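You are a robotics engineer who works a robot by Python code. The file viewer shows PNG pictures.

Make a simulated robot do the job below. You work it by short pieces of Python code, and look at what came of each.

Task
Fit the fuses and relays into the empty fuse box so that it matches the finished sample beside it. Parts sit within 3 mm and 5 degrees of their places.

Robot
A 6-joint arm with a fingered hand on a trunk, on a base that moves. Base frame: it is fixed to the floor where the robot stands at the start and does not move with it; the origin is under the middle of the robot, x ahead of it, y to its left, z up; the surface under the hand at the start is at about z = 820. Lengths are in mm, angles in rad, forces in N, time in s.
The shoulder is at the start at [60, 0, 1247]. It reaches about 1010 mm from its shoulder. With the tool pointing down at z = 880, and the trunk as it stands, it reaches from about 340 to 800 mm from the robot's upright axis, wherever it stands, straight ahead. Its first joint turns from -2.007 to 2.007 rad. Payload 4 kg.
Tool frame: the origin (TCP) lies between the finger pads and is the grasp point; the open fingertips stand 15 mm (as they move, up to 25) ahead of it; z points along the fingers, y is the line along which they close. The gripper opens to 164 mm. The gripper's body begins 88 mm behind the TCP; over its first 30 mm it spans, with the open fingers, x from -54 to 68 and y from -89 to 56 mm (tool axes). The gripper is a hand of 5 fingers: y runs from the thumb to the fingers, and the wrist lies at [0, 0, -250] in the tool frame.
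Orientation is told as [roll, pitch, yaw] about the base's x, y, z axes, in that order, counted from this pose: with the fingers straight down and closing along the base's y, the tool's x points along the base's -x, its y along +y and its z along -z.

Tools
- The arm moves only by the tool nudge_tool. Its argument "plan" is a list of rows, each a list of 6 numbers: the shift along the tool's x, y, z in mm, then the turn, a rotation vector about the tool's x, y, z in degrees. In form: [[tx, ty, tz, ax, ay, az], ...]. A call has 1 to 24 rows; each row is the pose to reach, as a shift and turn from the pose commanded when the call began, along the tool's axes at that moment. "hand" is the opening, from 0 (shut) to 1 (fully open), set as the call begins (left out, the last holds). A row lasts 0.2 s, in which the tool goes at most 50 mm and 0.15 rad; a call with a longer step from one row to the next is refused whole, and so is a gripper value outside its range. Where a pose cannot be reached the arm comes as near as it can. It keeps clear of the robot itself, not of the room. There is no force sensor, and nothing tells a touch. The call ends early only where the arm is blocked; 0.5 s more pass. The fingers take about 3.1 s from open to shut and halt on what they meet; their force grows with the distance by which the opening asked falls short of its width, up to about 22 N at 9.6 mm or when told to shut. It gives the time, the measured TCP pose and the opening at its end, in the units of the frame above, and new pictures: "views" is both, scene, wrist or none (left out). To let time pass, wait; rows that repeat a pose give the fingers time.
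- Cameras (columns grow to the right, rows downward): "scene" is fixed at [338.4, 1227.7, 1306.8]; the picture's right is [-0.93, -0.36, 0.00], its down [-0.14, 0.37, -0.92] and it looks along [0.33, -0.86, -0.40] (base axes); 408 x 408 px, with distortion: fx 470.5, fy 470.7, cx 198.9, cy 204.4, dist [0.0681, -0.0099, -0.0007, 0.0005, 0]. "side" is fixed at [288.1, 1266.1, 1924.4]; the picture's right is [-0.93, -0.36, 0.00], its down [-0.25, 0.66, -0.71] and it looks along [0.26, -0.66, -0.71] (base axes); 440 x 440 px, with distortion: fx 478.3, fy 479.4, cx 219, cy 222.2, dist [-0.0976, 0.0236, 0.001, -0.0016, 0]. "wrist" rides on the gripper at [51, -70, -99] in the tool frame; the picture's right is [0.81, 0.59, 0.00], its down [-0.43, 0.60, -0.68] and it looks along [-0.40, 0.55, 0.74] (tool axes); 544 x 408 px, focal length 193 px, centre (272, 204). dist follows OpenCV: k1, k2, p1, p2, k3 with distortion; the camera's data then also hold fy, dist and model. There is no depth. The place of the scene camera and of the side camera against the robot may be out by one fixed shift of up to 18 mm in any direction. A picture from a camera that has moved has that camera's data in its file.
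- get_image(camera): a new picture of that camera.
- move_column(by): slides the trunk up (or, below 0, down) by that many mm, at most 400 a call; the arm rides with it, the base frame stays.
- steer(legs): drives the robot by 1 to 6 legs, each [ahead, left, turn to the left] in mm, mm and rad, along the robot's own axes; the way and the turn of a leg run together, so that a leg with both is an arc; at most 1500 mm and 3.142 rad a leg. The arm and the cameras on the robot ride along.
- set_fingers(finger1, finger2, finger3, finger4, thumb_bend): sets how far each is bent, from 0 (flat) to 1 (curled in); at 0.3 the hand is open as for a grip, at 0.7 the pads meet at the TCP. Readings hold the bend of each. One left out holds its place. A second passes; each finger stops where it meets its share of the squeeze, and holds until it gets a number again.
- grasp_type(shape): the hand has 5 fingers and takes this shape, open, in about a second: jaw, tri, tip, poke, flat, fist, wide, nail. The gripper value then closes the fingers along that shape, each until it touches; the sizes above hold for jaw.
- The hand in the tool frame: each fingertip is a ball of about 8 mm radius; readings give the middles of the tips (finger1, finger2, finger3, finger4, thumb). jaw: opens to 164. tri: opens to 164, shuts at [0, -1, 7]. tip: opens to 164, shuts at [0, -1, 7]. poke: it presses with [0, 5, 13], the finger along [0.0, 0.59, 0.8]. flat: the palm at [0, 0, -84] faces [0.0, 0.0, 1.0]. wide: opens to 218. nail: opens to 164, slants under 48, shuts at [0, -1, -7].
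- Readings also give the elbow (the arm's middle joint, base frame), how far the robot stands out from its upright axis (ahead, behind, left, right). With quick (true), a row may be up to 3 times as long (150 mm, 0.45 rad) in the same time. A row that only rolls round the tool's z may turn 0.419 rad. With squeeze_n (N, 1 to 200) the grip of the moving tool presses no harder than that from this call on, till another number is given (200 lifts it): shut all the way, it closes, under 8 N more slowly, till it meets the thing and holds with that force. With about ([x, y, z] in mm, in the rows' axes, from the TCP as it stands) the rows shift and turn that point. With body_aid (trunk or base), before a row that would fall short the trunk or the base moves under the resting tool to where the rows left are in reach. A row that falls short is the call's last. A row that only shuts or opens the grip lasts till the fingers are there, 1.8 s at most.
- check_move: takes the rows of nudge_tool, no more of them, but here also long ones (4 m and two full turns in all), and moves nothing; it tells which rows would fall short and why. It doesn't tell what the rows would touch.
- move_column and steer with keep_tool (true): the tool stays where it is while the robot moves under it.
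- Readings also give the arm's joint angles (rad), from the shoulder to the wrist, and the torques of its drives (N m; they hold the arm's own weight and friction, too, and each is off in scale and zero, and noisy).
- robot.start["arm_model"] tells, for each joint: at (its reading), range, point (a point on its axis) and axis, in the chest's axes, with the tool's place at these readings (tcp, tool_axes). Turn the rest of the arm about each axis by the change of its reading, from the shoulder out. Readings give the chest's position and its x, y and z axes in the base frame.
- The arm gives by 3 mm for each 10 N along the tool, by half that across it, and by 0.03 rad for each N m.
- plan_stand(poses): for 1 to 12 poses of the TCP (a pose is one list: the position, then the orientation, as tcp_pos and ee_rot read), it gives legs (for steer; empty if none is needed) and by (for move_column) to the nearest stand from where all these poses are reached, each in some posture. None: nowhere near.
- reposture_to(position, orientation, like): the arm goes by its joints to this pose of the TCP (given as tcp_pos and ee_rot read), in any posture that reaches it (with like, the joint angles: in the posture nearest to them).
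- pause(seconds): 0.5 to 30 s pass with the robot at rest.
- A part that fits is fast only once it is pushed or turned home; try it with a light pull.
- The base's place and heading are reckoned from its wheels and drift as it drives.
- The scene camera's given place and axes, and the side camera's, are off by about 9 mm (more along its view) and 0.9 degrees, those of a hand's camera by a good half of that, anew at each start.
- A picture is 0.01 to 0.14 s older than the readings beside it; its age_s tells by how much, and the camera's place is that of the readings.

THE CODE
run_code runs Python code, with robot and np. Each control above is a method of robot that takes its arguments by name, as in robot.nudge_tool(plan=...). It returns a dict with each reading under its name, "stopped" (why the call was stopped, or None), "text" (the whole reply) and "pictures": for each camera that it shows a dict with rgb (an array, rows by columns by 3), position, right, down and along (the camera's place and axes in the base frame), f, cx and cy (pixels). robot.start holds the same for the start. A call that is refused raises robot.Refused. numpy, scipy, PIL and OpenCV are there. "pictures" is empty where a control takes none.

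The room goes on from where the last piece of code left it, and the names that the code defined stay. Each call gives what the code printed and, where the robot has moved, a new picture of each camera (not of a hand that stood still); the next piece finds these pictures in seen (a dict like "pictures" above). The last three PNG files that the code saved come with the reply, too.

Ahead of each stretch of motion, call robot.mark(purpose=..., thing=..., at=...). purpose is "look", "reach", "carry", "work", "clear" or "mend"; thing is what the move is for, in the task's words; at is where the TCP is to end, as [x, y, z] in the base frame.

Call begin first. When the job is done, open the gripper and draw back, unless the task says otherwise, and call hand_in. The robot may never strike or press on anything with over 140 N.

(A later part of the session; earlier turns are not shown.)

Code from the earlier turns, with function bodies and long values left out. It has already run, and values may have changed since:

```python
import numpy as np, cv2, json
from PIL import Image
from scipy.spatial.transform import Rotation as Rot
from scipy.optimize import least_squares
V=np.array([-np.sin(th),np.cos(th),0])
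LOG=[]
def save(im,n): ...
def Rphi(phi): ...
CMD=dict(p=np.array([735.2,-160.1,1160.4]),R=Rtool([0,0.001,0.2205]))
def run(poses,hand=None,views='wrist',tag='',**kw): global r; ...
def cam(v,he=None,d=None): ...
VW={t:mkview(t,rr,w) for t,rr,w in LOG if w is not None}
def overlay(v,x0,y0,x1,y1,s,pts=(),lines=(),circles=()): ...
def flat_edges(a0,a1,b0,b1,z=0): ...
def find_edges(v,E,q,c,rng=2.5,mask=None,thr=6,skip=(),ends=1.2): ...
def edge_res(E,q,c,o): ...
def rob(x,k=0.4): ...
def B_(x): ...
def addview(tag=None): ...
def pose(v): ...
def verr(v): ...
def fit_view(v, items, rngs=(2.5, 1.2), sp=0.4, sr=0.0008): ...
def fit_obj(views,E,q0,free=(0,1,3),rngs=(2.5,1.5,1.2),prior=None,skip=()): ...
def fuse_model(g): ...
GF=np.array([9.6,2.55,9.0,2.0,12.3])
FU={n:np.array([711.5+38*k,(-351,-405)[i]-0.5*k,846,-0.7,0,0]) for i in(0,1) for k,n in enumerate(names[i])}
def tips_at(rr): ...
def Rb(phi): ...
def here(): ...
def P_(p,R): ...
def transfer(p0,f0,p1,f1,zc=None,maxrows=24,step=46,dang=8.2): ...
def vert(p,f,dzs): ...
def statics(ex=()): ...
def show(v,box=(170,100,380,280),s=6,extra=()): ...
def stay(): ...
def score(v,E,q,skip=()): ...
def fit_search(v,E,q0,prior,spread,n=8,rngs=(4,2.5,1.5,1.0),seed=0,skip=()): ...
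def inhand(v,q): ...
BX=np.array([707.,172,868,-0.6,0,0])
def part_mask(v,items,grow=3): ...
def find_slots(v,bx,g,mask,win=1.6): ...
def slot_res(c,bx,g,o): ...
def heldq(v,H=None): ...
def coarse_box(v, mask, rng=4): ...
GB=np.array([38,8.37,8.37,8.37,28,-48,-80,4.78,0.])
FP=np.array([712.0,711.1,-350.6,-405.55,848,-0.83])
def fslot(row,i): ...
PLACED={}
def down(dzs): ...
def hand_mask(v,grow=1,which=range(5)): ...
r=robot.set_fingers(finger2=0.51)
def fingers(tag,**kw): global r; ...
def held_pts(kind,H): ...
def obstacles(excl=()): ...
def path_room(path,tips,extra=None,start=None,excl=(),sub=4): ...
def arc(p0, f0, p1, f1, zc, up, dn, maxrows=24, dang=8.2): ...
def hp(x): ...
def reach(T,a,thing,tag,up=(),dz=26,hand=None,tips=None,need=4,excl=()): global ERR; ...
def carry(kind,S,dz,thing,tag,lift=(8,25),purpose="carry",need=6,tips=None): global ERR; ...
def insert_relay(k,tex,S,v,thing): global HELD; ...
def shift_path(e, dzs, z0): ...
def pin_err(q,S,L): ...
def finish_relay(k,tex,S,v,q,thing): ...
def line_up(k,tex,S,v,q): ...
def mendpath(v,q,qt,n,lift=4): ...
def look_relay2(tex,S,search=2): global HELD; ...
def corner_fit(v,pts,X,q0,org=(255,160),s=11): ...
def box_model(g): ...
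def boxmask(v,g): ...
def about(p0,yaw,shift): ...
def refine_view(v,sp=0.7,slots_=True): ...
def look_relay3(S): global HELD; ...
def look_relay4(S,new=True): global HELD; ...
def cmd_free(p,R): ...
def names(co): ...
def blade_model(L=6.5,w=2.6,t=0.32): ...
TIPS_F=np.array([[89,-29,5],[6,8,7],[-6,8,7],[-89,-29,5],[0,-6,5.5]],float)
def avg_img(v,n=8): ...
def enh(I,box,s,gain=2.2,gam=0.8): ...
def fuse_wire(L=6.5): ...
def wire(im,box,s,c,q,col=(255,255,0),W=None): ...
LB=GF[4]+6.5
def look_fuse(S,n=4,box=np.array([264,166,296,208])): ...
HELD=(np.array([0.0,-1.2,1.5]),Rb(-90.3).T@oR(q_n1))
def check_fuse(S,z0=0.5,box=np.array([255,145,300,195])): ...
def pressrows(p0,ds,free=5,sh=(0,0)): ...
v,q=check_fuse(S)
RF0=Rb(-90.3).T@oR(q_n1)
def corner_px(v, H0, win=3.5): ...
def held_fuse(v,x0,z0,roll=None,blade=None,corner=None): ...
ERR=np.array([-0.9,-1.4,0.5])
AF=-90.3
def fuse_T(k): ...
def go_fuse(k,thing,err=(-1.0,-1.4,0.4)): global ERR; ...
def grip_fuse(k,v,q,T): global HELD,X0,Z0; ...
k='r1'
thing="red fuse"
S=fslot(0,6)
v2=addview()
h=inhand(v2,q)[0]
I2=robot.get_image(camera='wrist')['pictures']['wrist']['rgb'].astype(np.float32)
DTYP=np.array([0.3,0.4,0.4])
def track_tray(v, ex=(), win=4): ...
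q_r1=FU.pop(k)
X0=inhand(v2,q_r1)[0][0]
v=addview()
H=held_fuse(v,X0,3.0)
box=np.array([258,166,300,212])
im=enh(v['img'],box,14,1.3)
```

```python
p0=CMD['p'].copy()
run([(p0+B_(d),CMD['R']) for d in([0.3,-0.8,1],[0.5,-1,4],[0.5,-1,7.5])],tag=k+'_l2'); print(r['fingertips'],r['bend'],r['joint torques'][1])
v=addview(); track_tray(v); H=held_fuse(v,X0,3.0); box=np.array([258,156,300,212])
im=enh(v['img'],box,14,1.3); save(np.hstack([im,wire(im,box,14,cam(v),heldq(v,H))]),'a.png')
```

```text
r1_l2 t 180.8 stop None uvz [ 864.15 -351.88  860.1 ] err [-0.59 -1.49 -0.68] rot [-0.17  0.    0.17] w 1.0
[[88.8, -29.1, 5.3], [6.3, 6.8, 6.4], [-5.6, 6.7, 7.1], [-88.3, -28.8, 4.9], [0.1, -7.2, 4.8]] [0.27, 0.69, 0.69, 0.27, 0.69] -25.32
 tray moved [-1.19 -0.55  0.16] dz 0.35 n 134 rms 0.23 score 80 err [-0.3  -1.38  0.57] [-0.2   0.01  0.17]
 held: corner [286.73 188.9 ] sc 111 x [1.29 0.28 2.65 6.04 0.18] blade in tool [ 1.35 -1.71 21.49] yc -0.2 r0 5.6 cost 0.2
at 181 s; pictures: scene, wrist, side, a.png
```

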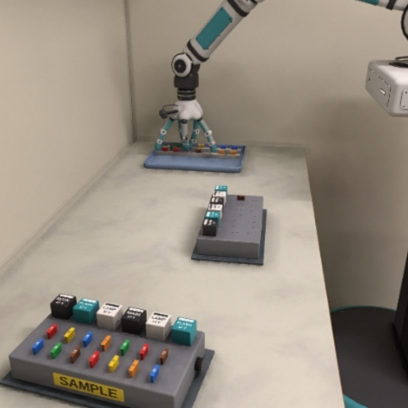

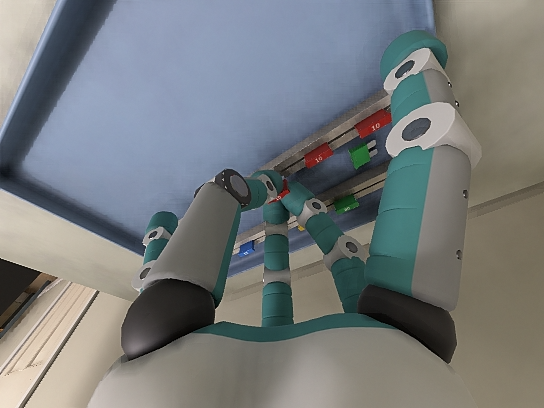

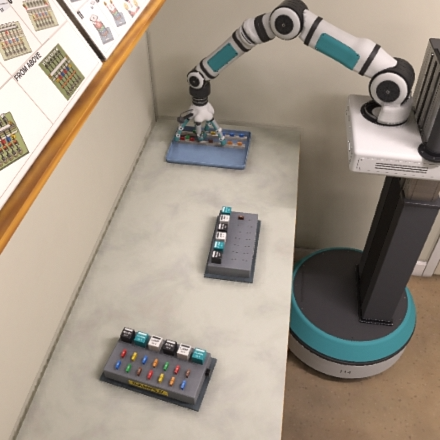

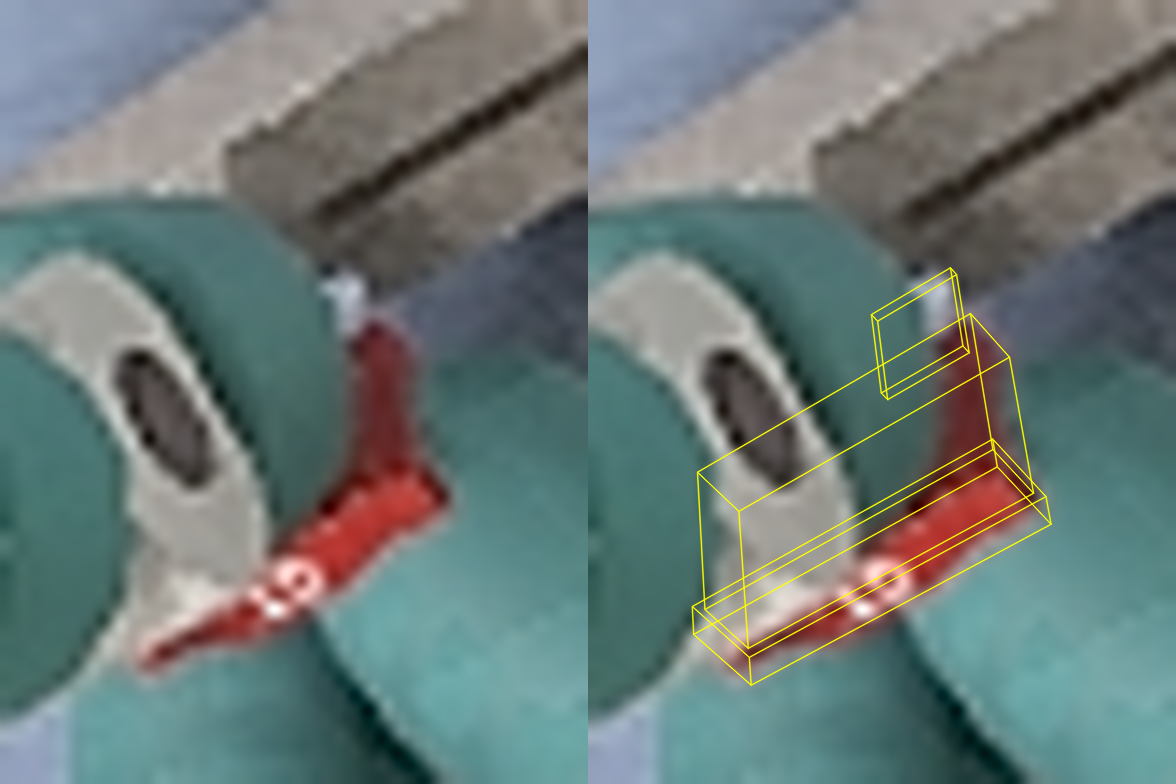

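```python
w=robot.get_image(camera='wrist')['pictures']['wrist']
save(np.vstack([overlay(VW['r1_l'],220,90,420,270,4),overlay(w,220,90,420,270,4)]),'a.png')
sc=robot.get_image(camera='scene')['pictures']['scene']; sd=robot.get_image(camera='side')['pictures']['side']
save(np.vstack([np.array(Image.fromarray(sc['rgb'][125:180,135:255]).resize((1080,495),Image.BICUBIC)),np.array(Image.fromarray(sd['rgb'][110:175,150:270]).resize((1080,585),Image.BICUBIC))]),'b.png')
save(enh(w['rgb'].astype(np.float32),(335,128,390,178),18,1.6),'c.png')
```

```text
at 181 s; pictures: a.png, b.png, c.png
```

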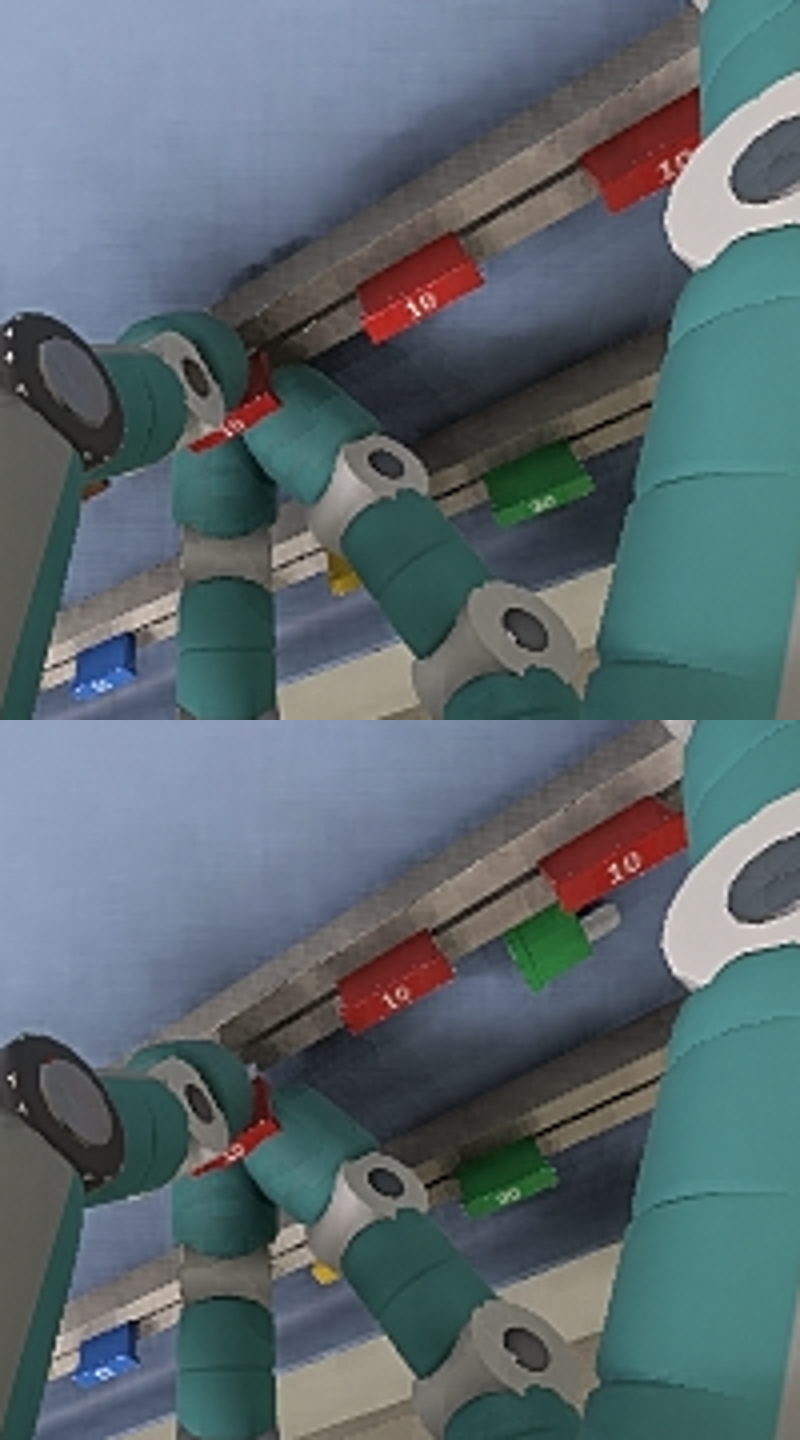

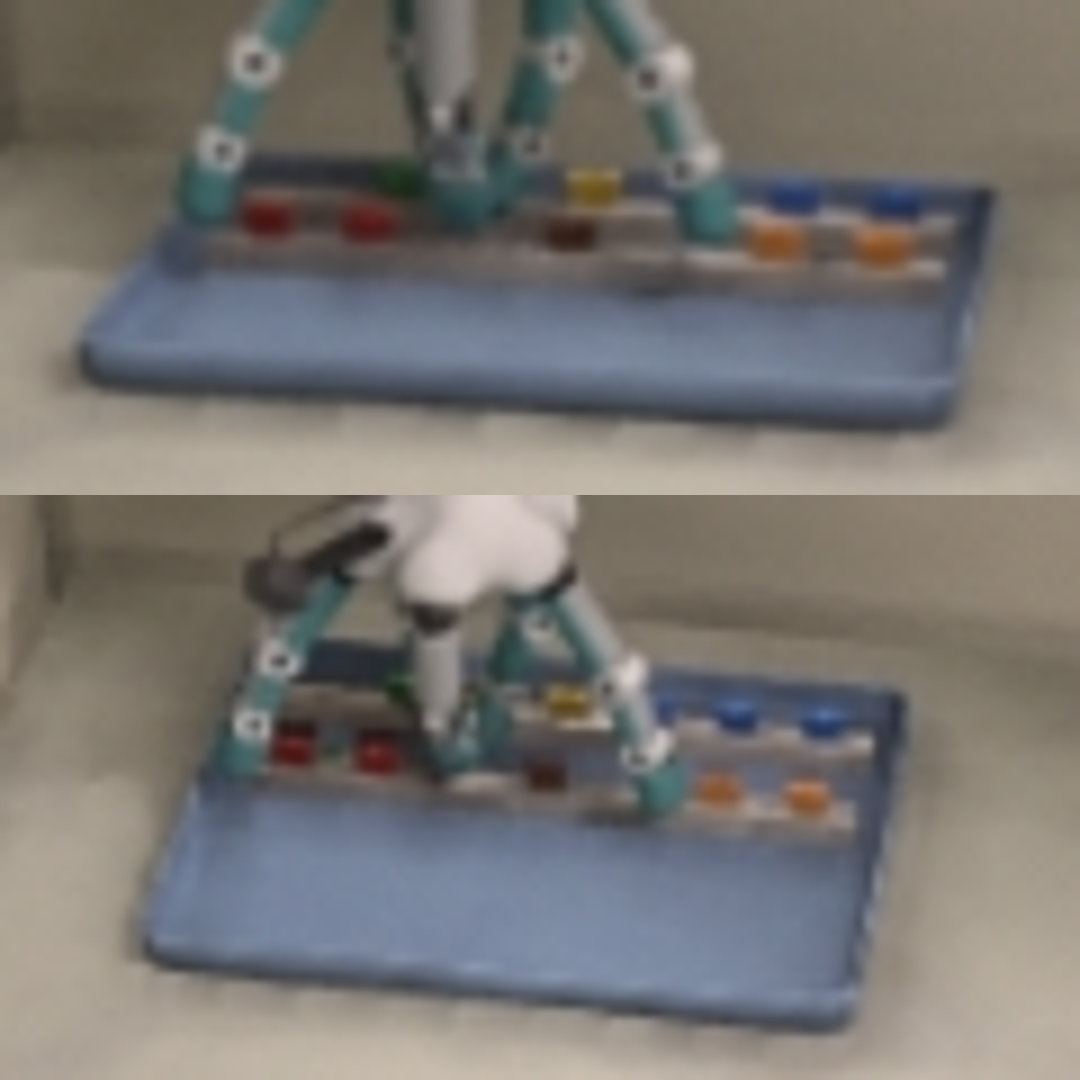

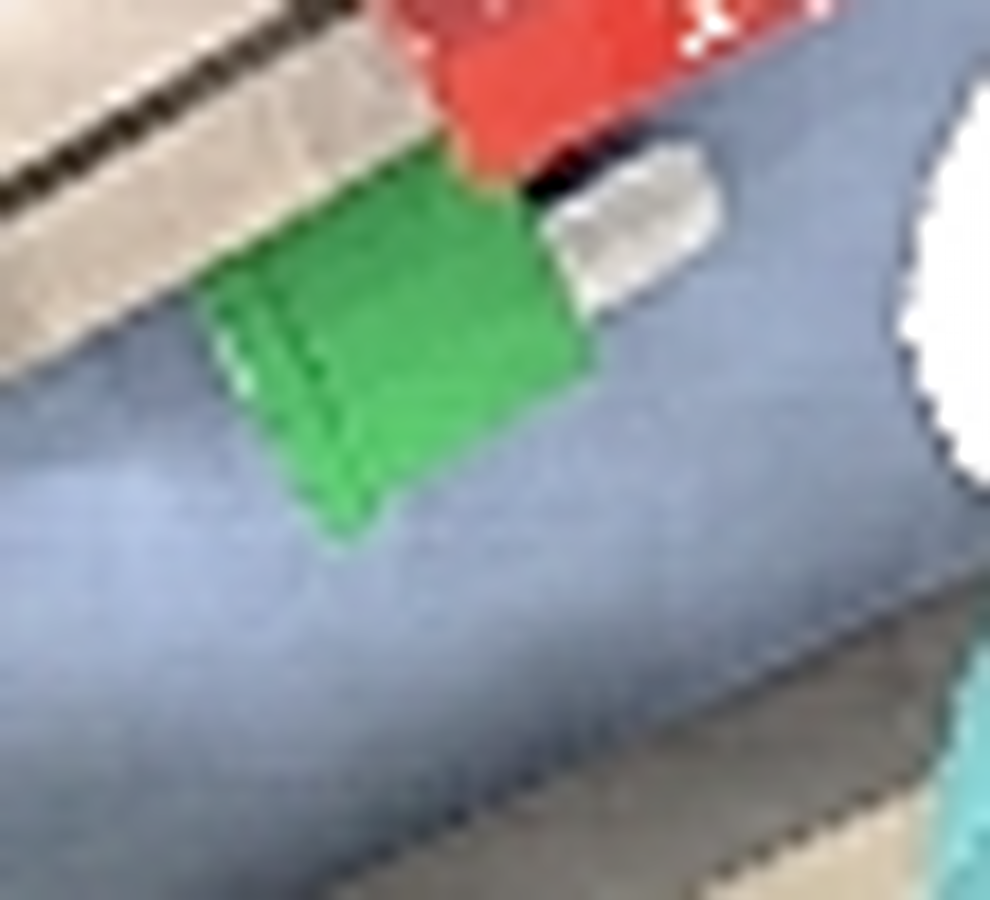

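```python
for t,rr,_ in LOG[-4:]: print(t,rr['joint torques'],rr['tcp_pos'])
G2_old=FU.pop('g2'); VG2=[v]
def carry_fuse(S,thing,tag,lift=(3,10,23),dz=8.7,tips=None,hand=None,err=(-1.0,-1.6,0.6)):
    global ERR
    ERR=np.array(err,float); p,f=here(); tips=TIPS_F if tips is None else tips
    bl=HELD[0]+HELD[1]@[0,0,-LB]; pt=S[:3]+[0,0,dz-LB]-Rb(AF)@bl; hp_=held_pts('F',HELD)
    for top,zc in[(16,0),(16,908),(20,915),(20,922),(30,925),(36,930)]:
        a0=p+[0,0,lift[-1]]; dn=[top*0.5,top*0.17,0]
        tr=transfer(a0,f,pt+[0,0,top],AF,zc=zc or None,maxrows=24-len(lift)-len(dn))
        rm=path_room(tr,tips,hp_,start=P_(a0,f))
        if all(o[0]>=4.5 for o in rm.values()): break
    else: raise Exception(('no room',rm))
    path=vert(p,f,lift)+tr+vert(pt,AF,dn); print(' path',len(path),top,zc,rm,'end',path_room(path[-3:],tips,hp_,start=path[-4]))
    robot.mark(purpose="carry",thing=thing,at=[float(x) for x in B_(pt-[0,0,dz-3])])
    run(path,tag=tag,hand=hand)
def fit_slots(v,held):
    v['bmask']=v['mask']|part_mask(v,list(PLACED.values())+[held],2)
    v['d'][:3]-=coarse_box(v,v['bmask'],2)[:3]
    for it in range(2):
        o=find_slots(v,BX,GB,v['bmask'])
        f=lambda d:np.r_[rob(slot_res(cam(v,None,d),BX,GB,o),0.8),d[:3]/0.8,d[3:]/0.001]
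        s=least_squares(f,v['d'],x_scale='jac'); v['d']=s.x
    e=np.abs(slot_res(cam(v),BX,GB,o))*.25
    print(' box: n',len(o),'med %.2f max %.2f'%(np.median(e),e.max()),'d',v['d'][:3],'sig',np.sqrt(np.diag(np.linalg.pinv(s.jac.T@s.jac)))[:3],'err',*verr(v))
SLOTW=[(np.array(e[0]),np.array(e[1])) for e in flat_edges(4.78-3,4.78+3,-.75,.75,-GF[4])]
def draw_fuse(v,S,box=np.array([268,164,298,204])):
    I=v['avg']; im=enh(I,box,20,160/np.percentile(I[box[1]:box[3],box[0]+10:box[2]].max(2),85))
    save(np.hstack([im,wire(wire(im,box,20,cam(v),heldq(v)),box,20,cam(v),S,(255,0,255),SLOTW)]),'a.png')
def look_fuse(S,n=3,z0=None):
    global HELD
    v=addview(); fit_slots(v,('F+',heldq(v)))
    v['avg']=np.mean([robot.get_image(camera='wrist')['pictures']['wrist']['rgb'] for _ in range(n)],0).astype(np.float32)
    HELD=held_fuse(v,X0,Z0 if z0 is None else z0); q=heldq(v)
    print(' fuse-home',q-S,'blades',pin_err(q,S,LB),'TCP-S',pose(v)[0]-S[:3],'tq',r['joint torques'][1],'tips',[r['fingertips'][i] for i in(1,2,4)])
    draw_fuse(v,S); return v,q
X0,Z0=1.3,2.6; HELD=(np.array([X0,-1.3,Z0]),RF0)
carry_fuse(S,thing,k+'_t',lift=(8,18)); v,q=look_fuse(S)
```

```text
r1_g [0.32, -25.31, 0.47, -7.82, -0.12, -0.03, 0.04] [919.3, -157.5, 850.6]
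r1_c [-0.14, -24.33, 0.31, -7.88, 0.06, 0.16, 0.01] [918.1, -154.0, 850.7]
r1_l [0.89, -27.5, 0.04, -8.89, -0.04, -0.01, -0.08] [917.8, -153.8, 851.0]
r1_l2 [0.5, -25.32, 0.39, -7.9, -0.06, 0.15, -0.05] [920.1, -154.9, 860.1]
 path 19 20 915 {'R6': (5.1, 'row', 11.8, 'finger', 6)} end {'F07': (3.7, 'row', 3.0, 'finger', 2), 'box': (2.2, 'row', 3.0, 'finger', 6)}
r1_t t 186.0 stop None uvz [656.63 114.21 887.9 ] err [-0.81 -2.37 -0.23] rot [-0.17  0.12  0.17] w 1.6
 box: n 8 med 0.09 max 0.57 d [-0.1   0.27 -0.17] sig [0.12 0.07 0.18] err [-0.99 -1.73  0.11] [-0.19  0.09  0.15]
 held: corner [285.49 188.6 ] sc 69 x [ 0.79 -0.32  2.62  5.06  0.04] blade in tool [ 0.8  -1.99 21.48] yc -0.2 r0 5.6 cost 0.8
 fuse-home [-0.51 -1.12  8.19  0.09  4.87  0.05] blades [-0.52  0.49] TCP-S [-1.29 -1.43 10.81] tq -20.02 tips [[6.3, 6.8, 6.4], [-5.6, 6.7, 7.1], [0.1, -7.2, 4.8]]
at 186 s; pictures: scene, wrist, side, a.png
```

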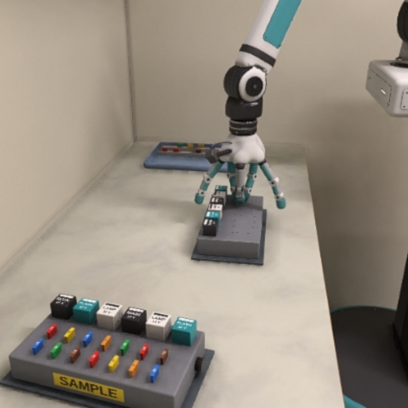

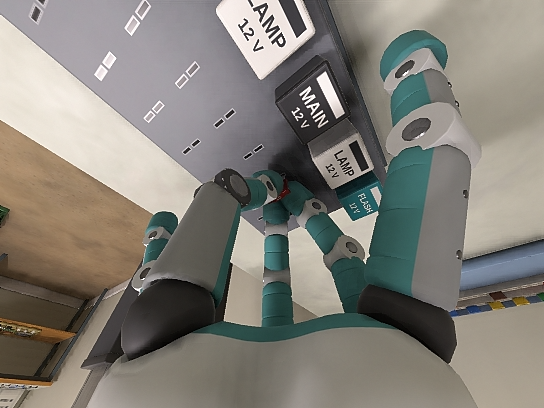

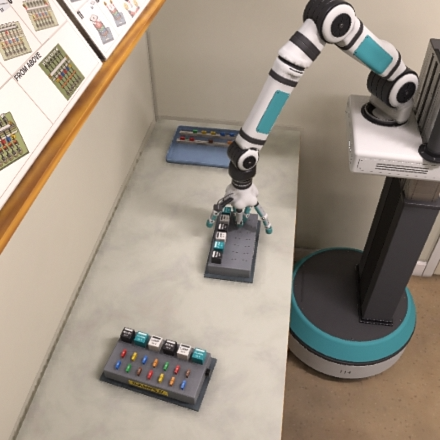

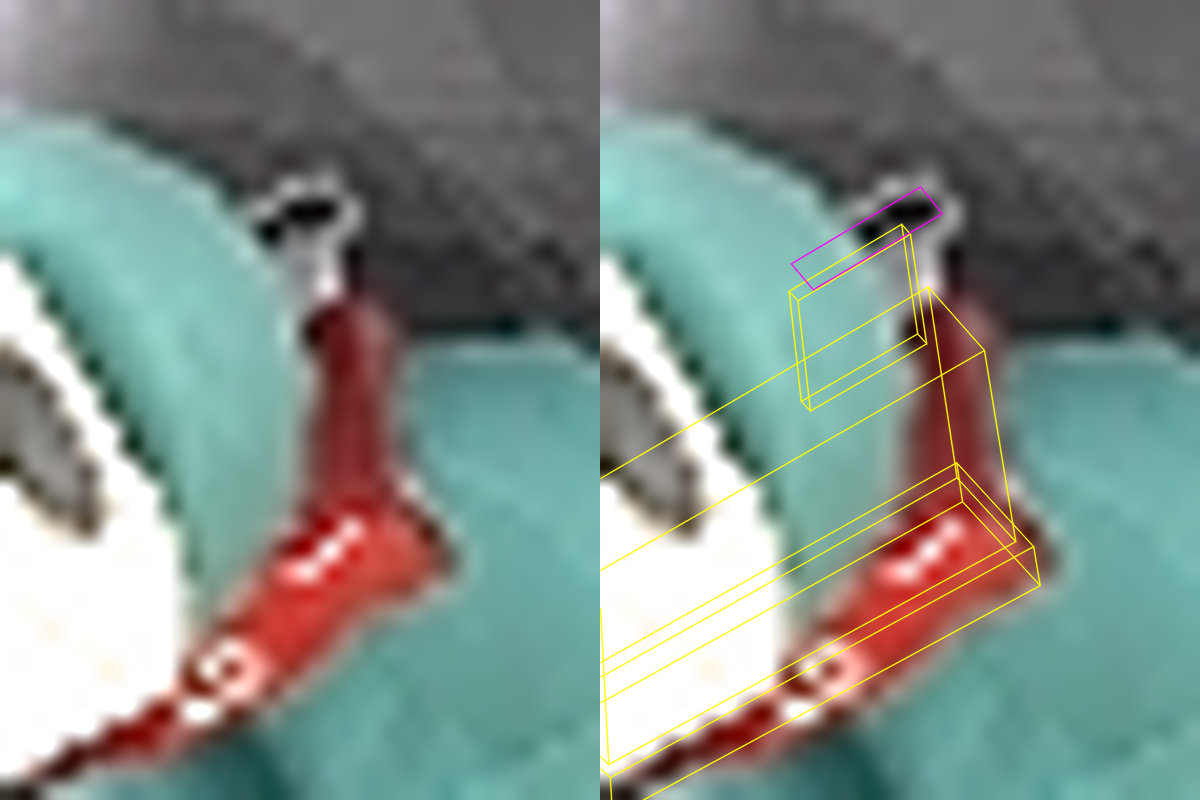

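```python
def insert_fuse(S,thing,tag,v,q,e,lean=0.0):
    robot.mark(purpose="work",thing=thing,at=[float(x) for x in B_(S[:3]+[0,0,4])])
    z0=q[2]-S[2]; p0=CMD['p'].copy(); zs=([z0-0.3] if np.linalg.norm(e)>0.5 else[])+[6.6,4.8,2.5,-0.5,-3,-3.3]
    run([(p0+B_([-e[0]-0.08*max(0,4.8-z),-e[1]+(lean-0.8)*np.clip((4.8-z)/7.8,0,1),z-z0]),CMD['R']) for z in zs],tag=tag)
    return look_fuse(S,z0=Z0-0.5)
v,q=insert_fuse(S,thing,k+'_i',v,q,np.array([-0.13,-0.08]),lean=1.2)
```

```text
r1_i t 187.3 stop None uvz [656.37 114.88 882.2 ] err [-0.55 -2.17  5.57] rot [-0.17  0.    0.05] w 2.0
 box: n 7 med 0.06 max 0.84 d [-0.57  0.36  0.49] sig [0.12 0.07 0.17] err [-0.78 -2.28  5.79] [-0.2   0.    0.04]
 held: corner [285.6  188.61] sc 77 x [ 0.97 -0.54  2.19  4.35 -0.02] blade in tool [ 0.96 -1.98 21.07] yc -0.5 r0 4.9 cost 0.4
 fuse-home [-0.63 -0.96  2.81 -0.02  4.15  0.02] blades [-0.63  0.41] TCP-S [-1.6  -1.49  5.  ] tq -15.07 tips [[6.3, 6.8, 6.4], [-4.7, 5.6, 6.6], [0.1, -7.2, 4.8]]
at 187 s; pictures: scene, wrist, side, a.png
```

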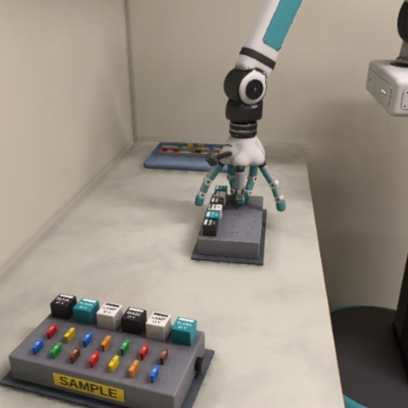

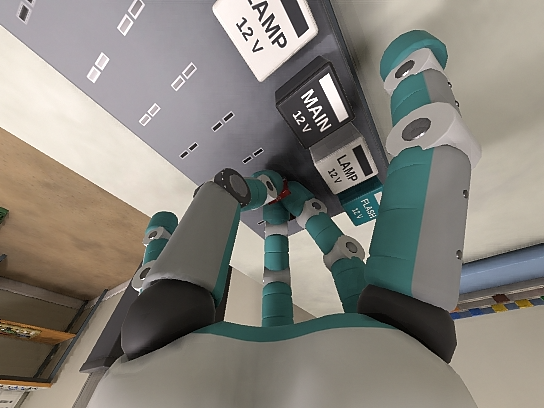

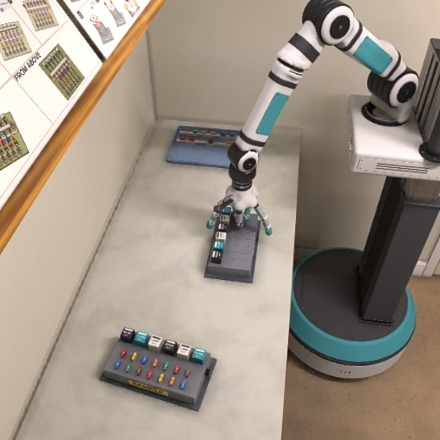

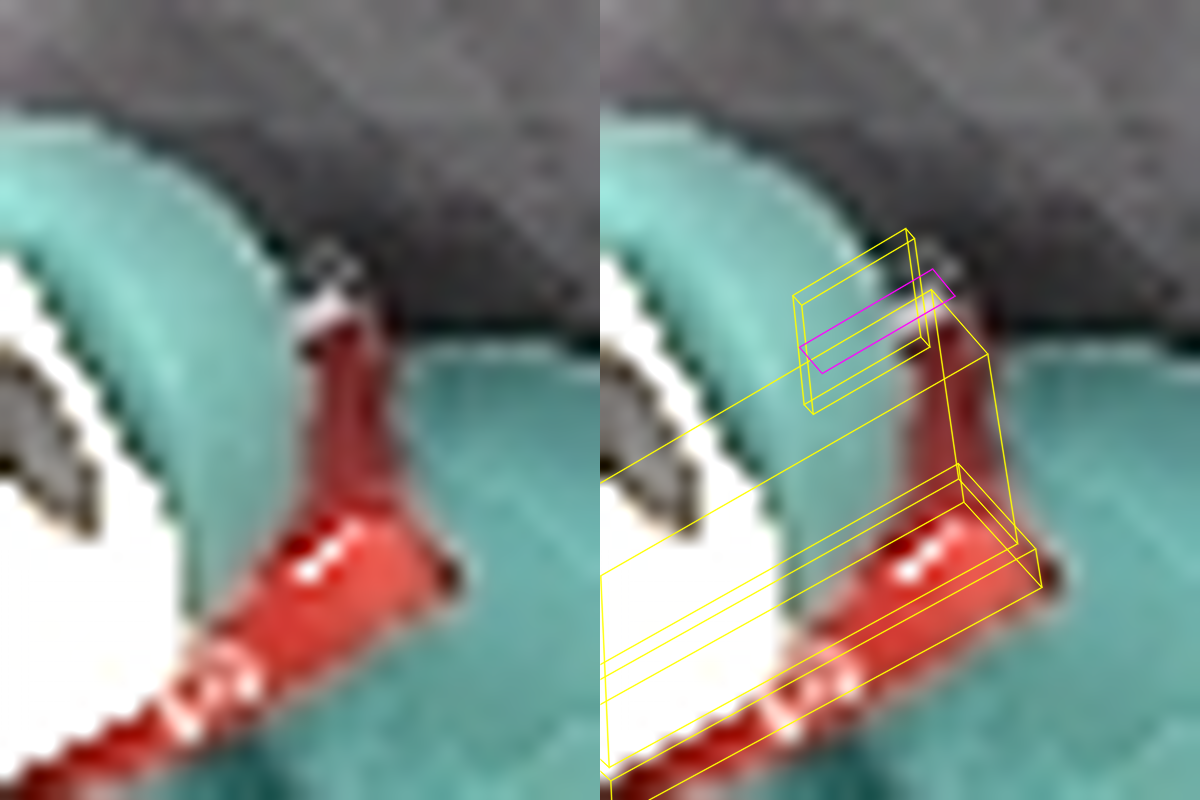

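```python
def see_fuse(S,z0,pz=2.0,box=np.array([255,145,300,195])):
    v=addview(); fit_slots(v,('F+',S+[0,0,z0,0,0,0])); v['mask']=hand_mask(v,0)
    b=fit_search(v,fuse_model(GF),S+[0,0,z0,0,0,0],(.3,.4,pz,1,3,2),np.array([.1,.2,1,.3,1,1]),n=8,rngs=(2,1.2,1)); print(' fuse-home',b[0]-S,'score %.1f'%b[1],b[2],'TCP-S',pose(v)[0]-S[:3])
    im=enh(v['img'],box,13,1.7); return v,b,np.hstack([im,wire(im,box,13,cam(v),S,(255,255,0))])
def let_go(S,thing,tag,v,tilt=0):
    global ERR
    robot.mark(purpose="clear",thing=thing,at=[float(x) for x in B_(S[:3]+[0,0,23.5])])
    ERR=np.array([-1.1,-1.7,0.4]); p=pose(v)[0]; Tp=S[:3]+[0,-0.7,0]; R_=lambda t:Rot.from_rotvec(-np.radians(tilt*t)*V).as_matrix()@Rphi(AF)
    off=lambda t:np.array([-16*np.sin(np.radians(tilt*t)),0,0])
    path=[P_(p+[0,0,-0.8],AF),P_(p+[0,0.3,0],AF),P_(np.r_[(p[:2]+Tp[:2])/2,Tp[2]+12]+off(.3),R_(.3)),P_(Tp+[0,0,23.5]+off(1),R_(1))]
    run(path,hand=0.10,tag=tag+'_r')
    v,b,im=see_fuse(S,3.2); save(im,'a.png'); return v,b
def press_home(S,thing,tag,v,force=15.5,tilt=0):
    robot.mark(purpose="work",thing=thing,at=[float(x) for x in B_(S[:3]+[0,0,14])])
    p,R=pose(v); e=(p+R@[0,-0.7,16])-S[:3]; h=p[2]-S[2]; p0=CMD['p'].copy()
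    def row(z):   # z: asked TCP height over the seated fuse's top
        d=np.clip(18.5-z,0,None)*0.75; return (p0+B_([-e[0]-0.11*d,-e[1]-0.13*d,z-h]),CMD['R'])
    zb=14.3-force
    run(stay()+[row(z) for z in(20,14,8,2.5,zb,zb-0.3,7,17,30)],hand=0,tag=tag+'_pr')
    v,b,im=see_fuse(S,-0.3,box=np.array([255,140,300,190])); save(im,'b.png'); return v,b
v,b=let_go(S,thing,k,v); assert abs(b[0][2]-S[2]-3)<2.2 and b[1]>5
v,b=press_home(S,thing,k,v)
```

```text
r1_r t 188.6 stop None uvz [658.48 114.72 901.1 ] err [-0.36 -2.55  0.57] rot [-0.17  0.12  0.17] w 17.7
 box: n 8 med 0.08 max 0.63 d [-0.45  0.49  0.12] sig [0.14 0.08 0.21] err [-0.8  -1.85  0.51] [-0.17  0.15  0.1 ]
 fuse-home [-0.09  0.06  3.35 -0.22 -1.13  0.19] score 6.2 22 TCP-S [ 0.3  -0.85 23.61]
r1_pr t 191.7 stop None uvz [659.27 116.39 907.9 ] err [ 0.69 -1.08  0.99] rot [-0.06  0.    0.17] w 0.1
 box: n 11 med 0.07 max 0.30 d [-0.16 -0.13  0.2 ] sig [0.13 0.07 0.21] err [-0.57 -1.03  1.4 ] [-0.14  0.06  0.14]
 fuse-home [-0.   -0.08  0.22 -0.   -3.38 -0.08] score 10.5 22 TCP-S [ 0.27  0.17 30.88]
at 192 s; pictures: scene, wrist, side, a.png, b.png
```

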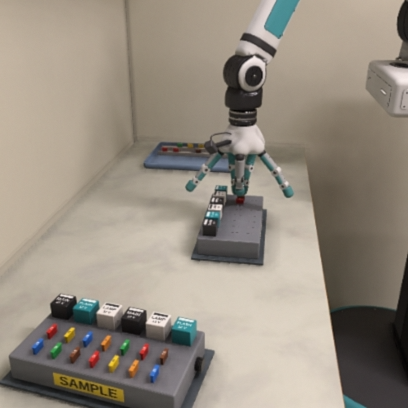

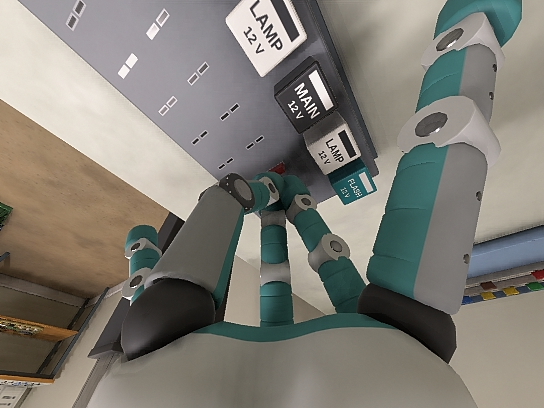

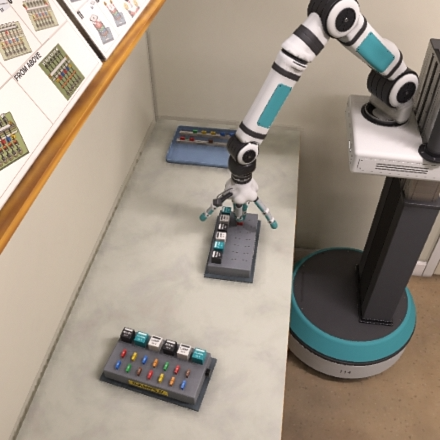

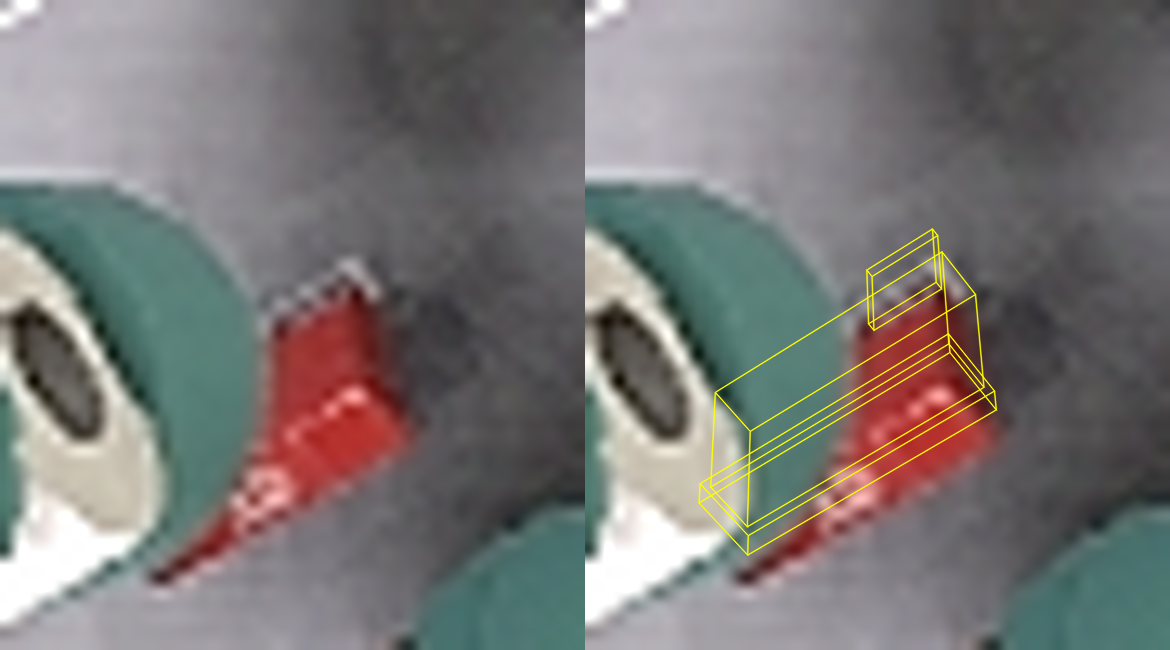

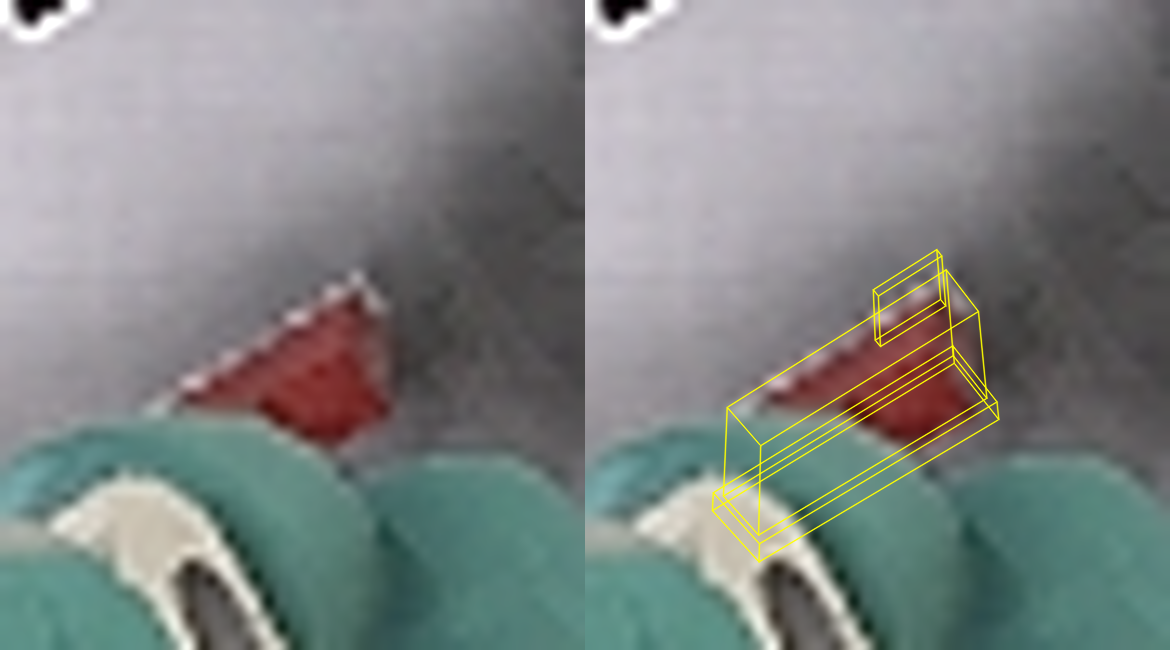

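```python
def press_home(S,thing,tag,v,force=14.5,y=-1.9):
    robot.mark(purpose="work",thing=thing,at=[float(x) for x in B_(S[:3]+[0,0,14])])
    p,R=pose(v); e=(p+R@[0,y,16])-S[:3]; h=p[2]-S[2]; p0=CMD['p'].copy()
    def row(z):   # z: asked TCP height over the seated fuse's top
        d=np.clip(18.5-z,0,None)*0.75; return (p0+B_([-e[0]-0.13*d,-e[1]-0.18*d,z-h]),CMD['R'])
    zb=14.3-force
    run((stay() if r['gripper_width']>3 else[])+[row(z) for z in(21,15,9,3.5,zb,zb-0.3)],hand=0,tag=tag+'_pr')
    v=addview(); fit_slots(v,('F+',S)); hp_=pose(v)[0]-S[:3]; print(' pressed: TCP-S',hp_,'tq',r['joint torques'][1],[r['fingertips'][i] for i in(1,2,4)])
    robot.mark(purpose="clear",thing=thing,at=[float(x) for x in B_(S[:3]+[0,0,28])])
    run([row(z) for z in(11,20,28)],hand=0.13,tag=tag+'_u')
    v,b,im=see_fuse(S,-0.3,box=np.array([255,143,300,193])); save(im,'b.png'); return v,b
v,b=press_home(S,thing,k+'2',v)
```

```text
r12_pr t 193.1 stop None uvz [657.18 111.63 889.3 ] err [ 0.71 -1.25 13.77] rot [ 0.17 -0.29  0.17] w 0.1
 box: n 10 med 0.10 max 1.25 d [-0.34  0.38  0.78] sig [0.21 0.1  0.38] err [ 0.36 -1.07 14.61] [ 0.15 -0.33  0.16]
 pressed: TCP-S [-0.92 -4.47 12.72] tq -3.86 [[7.6, 5.1, 10.9], [-4.7, 3.4, 10.3], [-0.1, -0.6, 2.4]]
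r12_u t 194.1 stop None uvz [657.81 114.46 903.2 ] err [-0.51 -0.99 -0.83] rot [-0.34  0.12 -0.06] w 20.6
 box: n 10 med 0.11 max 0.97 d [-0.34 -0.64  0.42] sig [0.15 0.08 0.28] err [-0.88 -1.17  0.91] [-0.27  0.12  0.08]
 fuse-home [-0.1   0.08 -0.29 -0.18 -0.05  0.23] score 11.4 22 TCP-S [-0.3  -2.   27.52]
at 194 s; pictures: scene, wrist, side, b.png
```

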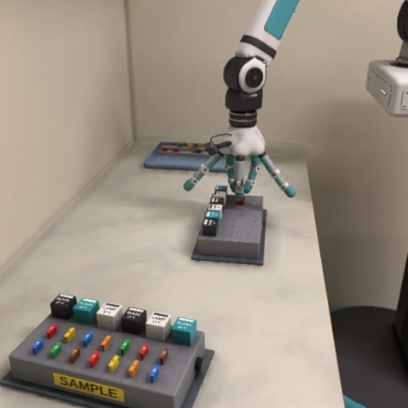

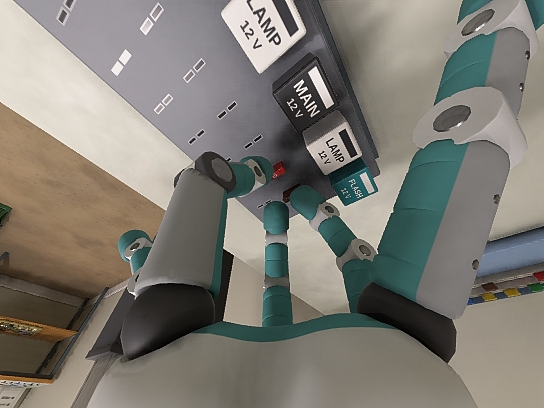

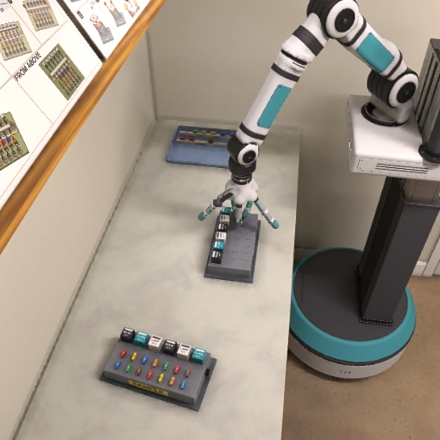

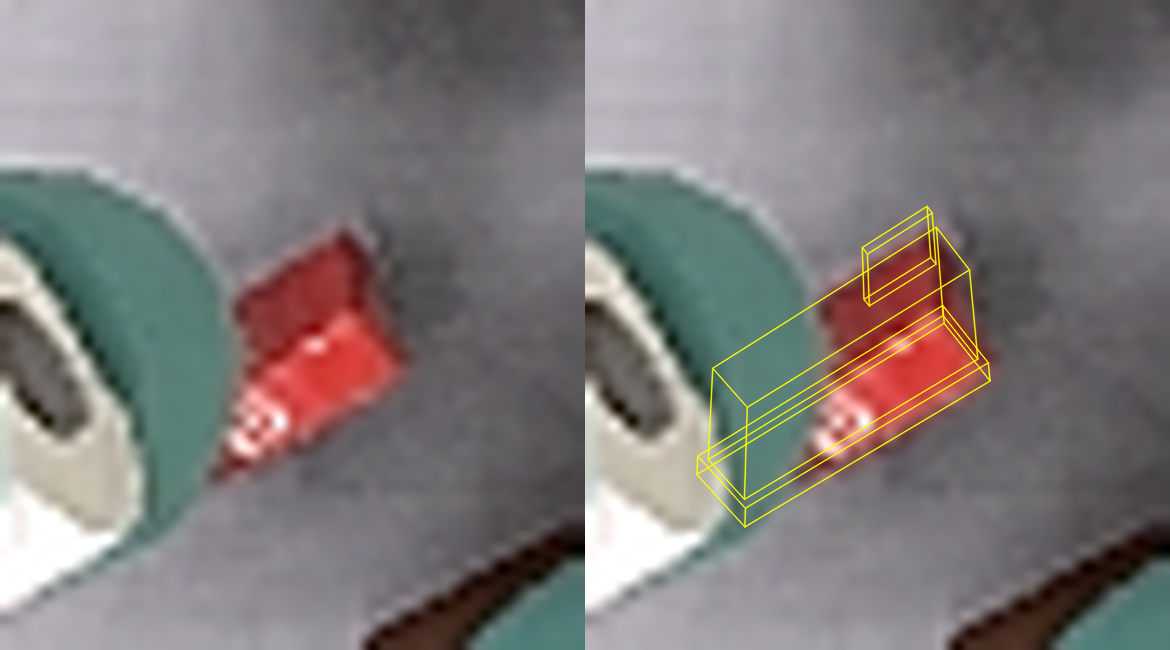

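```python
PLACED['F06']=('F',S)
def fuse_T(k): return FU[k][:3]+[-0.7,-1.2,4.3]
def go_fuse(k,thing,err=(-0.9,-1.4,0.6)):
    global ERR
    ERR=np.array(err,float); p,f=here(); T=fuse_T(k); tilt=Rot.from_matrix(CMD['R']@Rphi(f).T).as_rotvec()
    for zc,up in[(0,[]),(912,[]),(918,[]),(922,[8]),(930,[14])]:
        tr=vert(p,f,up)+transfer(p+[0,0,up[-1] if up else 0],f,T+[0,0,25],AF,zc=zc or None,maxrows=20); n=len(tr)
        tr=[(a,Rot.from_rotvec(tilt*np.clip((n-1-i)/(n-3),0,1)).as_matrix()@b) for i,(a,b) in enumerate(tr)]
        rm=path_room(tr,tips_at(19))
        if all(o[0]>=5 for o in rm.values()): break
    else: raise Exception(('no room',rm))
    print(' path',n+3,zc,rm)
    robot.mark(purpose="reach",thing=thing,at=[float(x) for x in B_(T)])
    run(tr+vert(T,AF,[12,4,0]),hand=0.13,tag=k+'_g')
    return look_pick(k)
def look_pick(k):
    v=addview(); track_tray(v,win=3.2); E=fuse_model(GF)
    o=fit_obj([v],E,FU[k],rngs=(2,1.2),prior=(1.5,0.7,1,1,1,1)); q=o[0]; sc_=score(v,E,q)
    off=pose(v)[0]-fuse_T(k)-np.r_[(q-FU[k])[:2]*[0.9,0.4],0]
    print(' fuse vs rail',(q-FU[k])[[0,1,3]],'score %.0f'%sc_,'hand off',off); save(show(v,(215,110,395,250),5),'a.png')
    assert np.abs(q-FU[k])[:2].max()<2 and sc_>8,'fuse not where expected'
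    return v,q,off
def pick_fuse(k,thing,S,v,q,off):
    global HELD,X0,Z0
    if (np.abs(off)>[1.0,1.2,0.9]).any():
        assert np.abs(off).max()<4
        run([(CMD['p']-B_(off),CMD['R'])],tag=k+'_g2'); v,q,off=look_pick(k); assert np.abs(off).max()<1.6
    h=inhand(v,q)[0]; X0,Z0=h[0],h[2]-1.3
    robot.mark(purpose="carry",thing=thing,at=[float(x) for x in B_(S[:3]+[0,0,4])])
    run(stay()+down([-2.5,-7.5,-14]),hand=0.025,tag=k+'_l'); print(r['fingertips'],r['bend'],r['joint torques'][1])
    del FU[k]; v=addview(); track_tray(v,win=1.6); HELD=held_fuse(v,X0,Z0+0.7); box=np.array([262,160,300,210])
    im=enh(v['img'],box,14,1.4); save(np.hstack([im,wire(im,box,14,cam(v),heldq(v))]),'b.png'); return v
k='g1'; thing="green fuse"; S=fslot(0,5)
v,q,off=go_fuse(k,thing); VG2.append(v)
v=pick_fuse(k,thing,S,v,q,off); VG2.append(v)
```

```text
path 18 918 {'R6': (5.3, 'row', 1.8, 'finger', 2)}
g1_g t 198.6 stop None uvz [ 901.44 -405.1   852.2 ] err [ 0.37 -1.59  1.07] rot [-0.29  0.12 -0.06] w 20.2
 tray moved [ 1.65 -0.37 -0.1 ] dz 0.48 n 203 rms 0.29 score 109 err [-0.05 -1.44  1.7 ] [-0.22  0.18  0.  ]
 fuse vs rail [-0.16 -0.08 -0.53] score 14 hand off [-0.66  0.36  1.1 ]
g1_g2 t 199.2 stop None uvz [ 899.95 -406.71  850.8 ] err [-1.77 -2.84  0.77] rot [-0.29  0.12 -0.06] w 20.2
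 tray moved [-0.68 -1.15  0.04] dz -0.06 n 205 rms 0.30 score 102 err [-1.3  -2.66  1.19] [-0.22  0.13  0.04]
 fuse vs rail [ 0.16 -0.08 -0.41] score 14 hand off [-0.85 -0.06 -0.51]
g1_l t 200.9 stop None uvz [ 900.21 -405.54  864.  ] err [-1.51 -1.67 -0.03] rot [-0.29  0.   -0.06] w 6.7
[[100.1, -32.1, 0.3], [6.8, 8.2, 6.1], [-6.6, 7.9, 6.5], [-100.8, -32.5, -1.4], [0.3, -7.2, 5.8]] [0.17, 0.69, 0.69, 0.16, 0.69] -26.4
 tray moved [2.16 1.08 0.01] dz -0.39 n 148 rms 0.30 score 71 err [-0.88 -1.5   0.23] [-0.23  0.05  0.06]
 held: corner [283.68 189.91] sc 56 x [-0.42 -0.33  2.18  0.72  0.63] blade in tool [-0.21 -0.57 21.11] yc 0.4 r0 1.4 cost 11.2
at 201 s; pictures: scene, wrist, side, a.png, b.png
```

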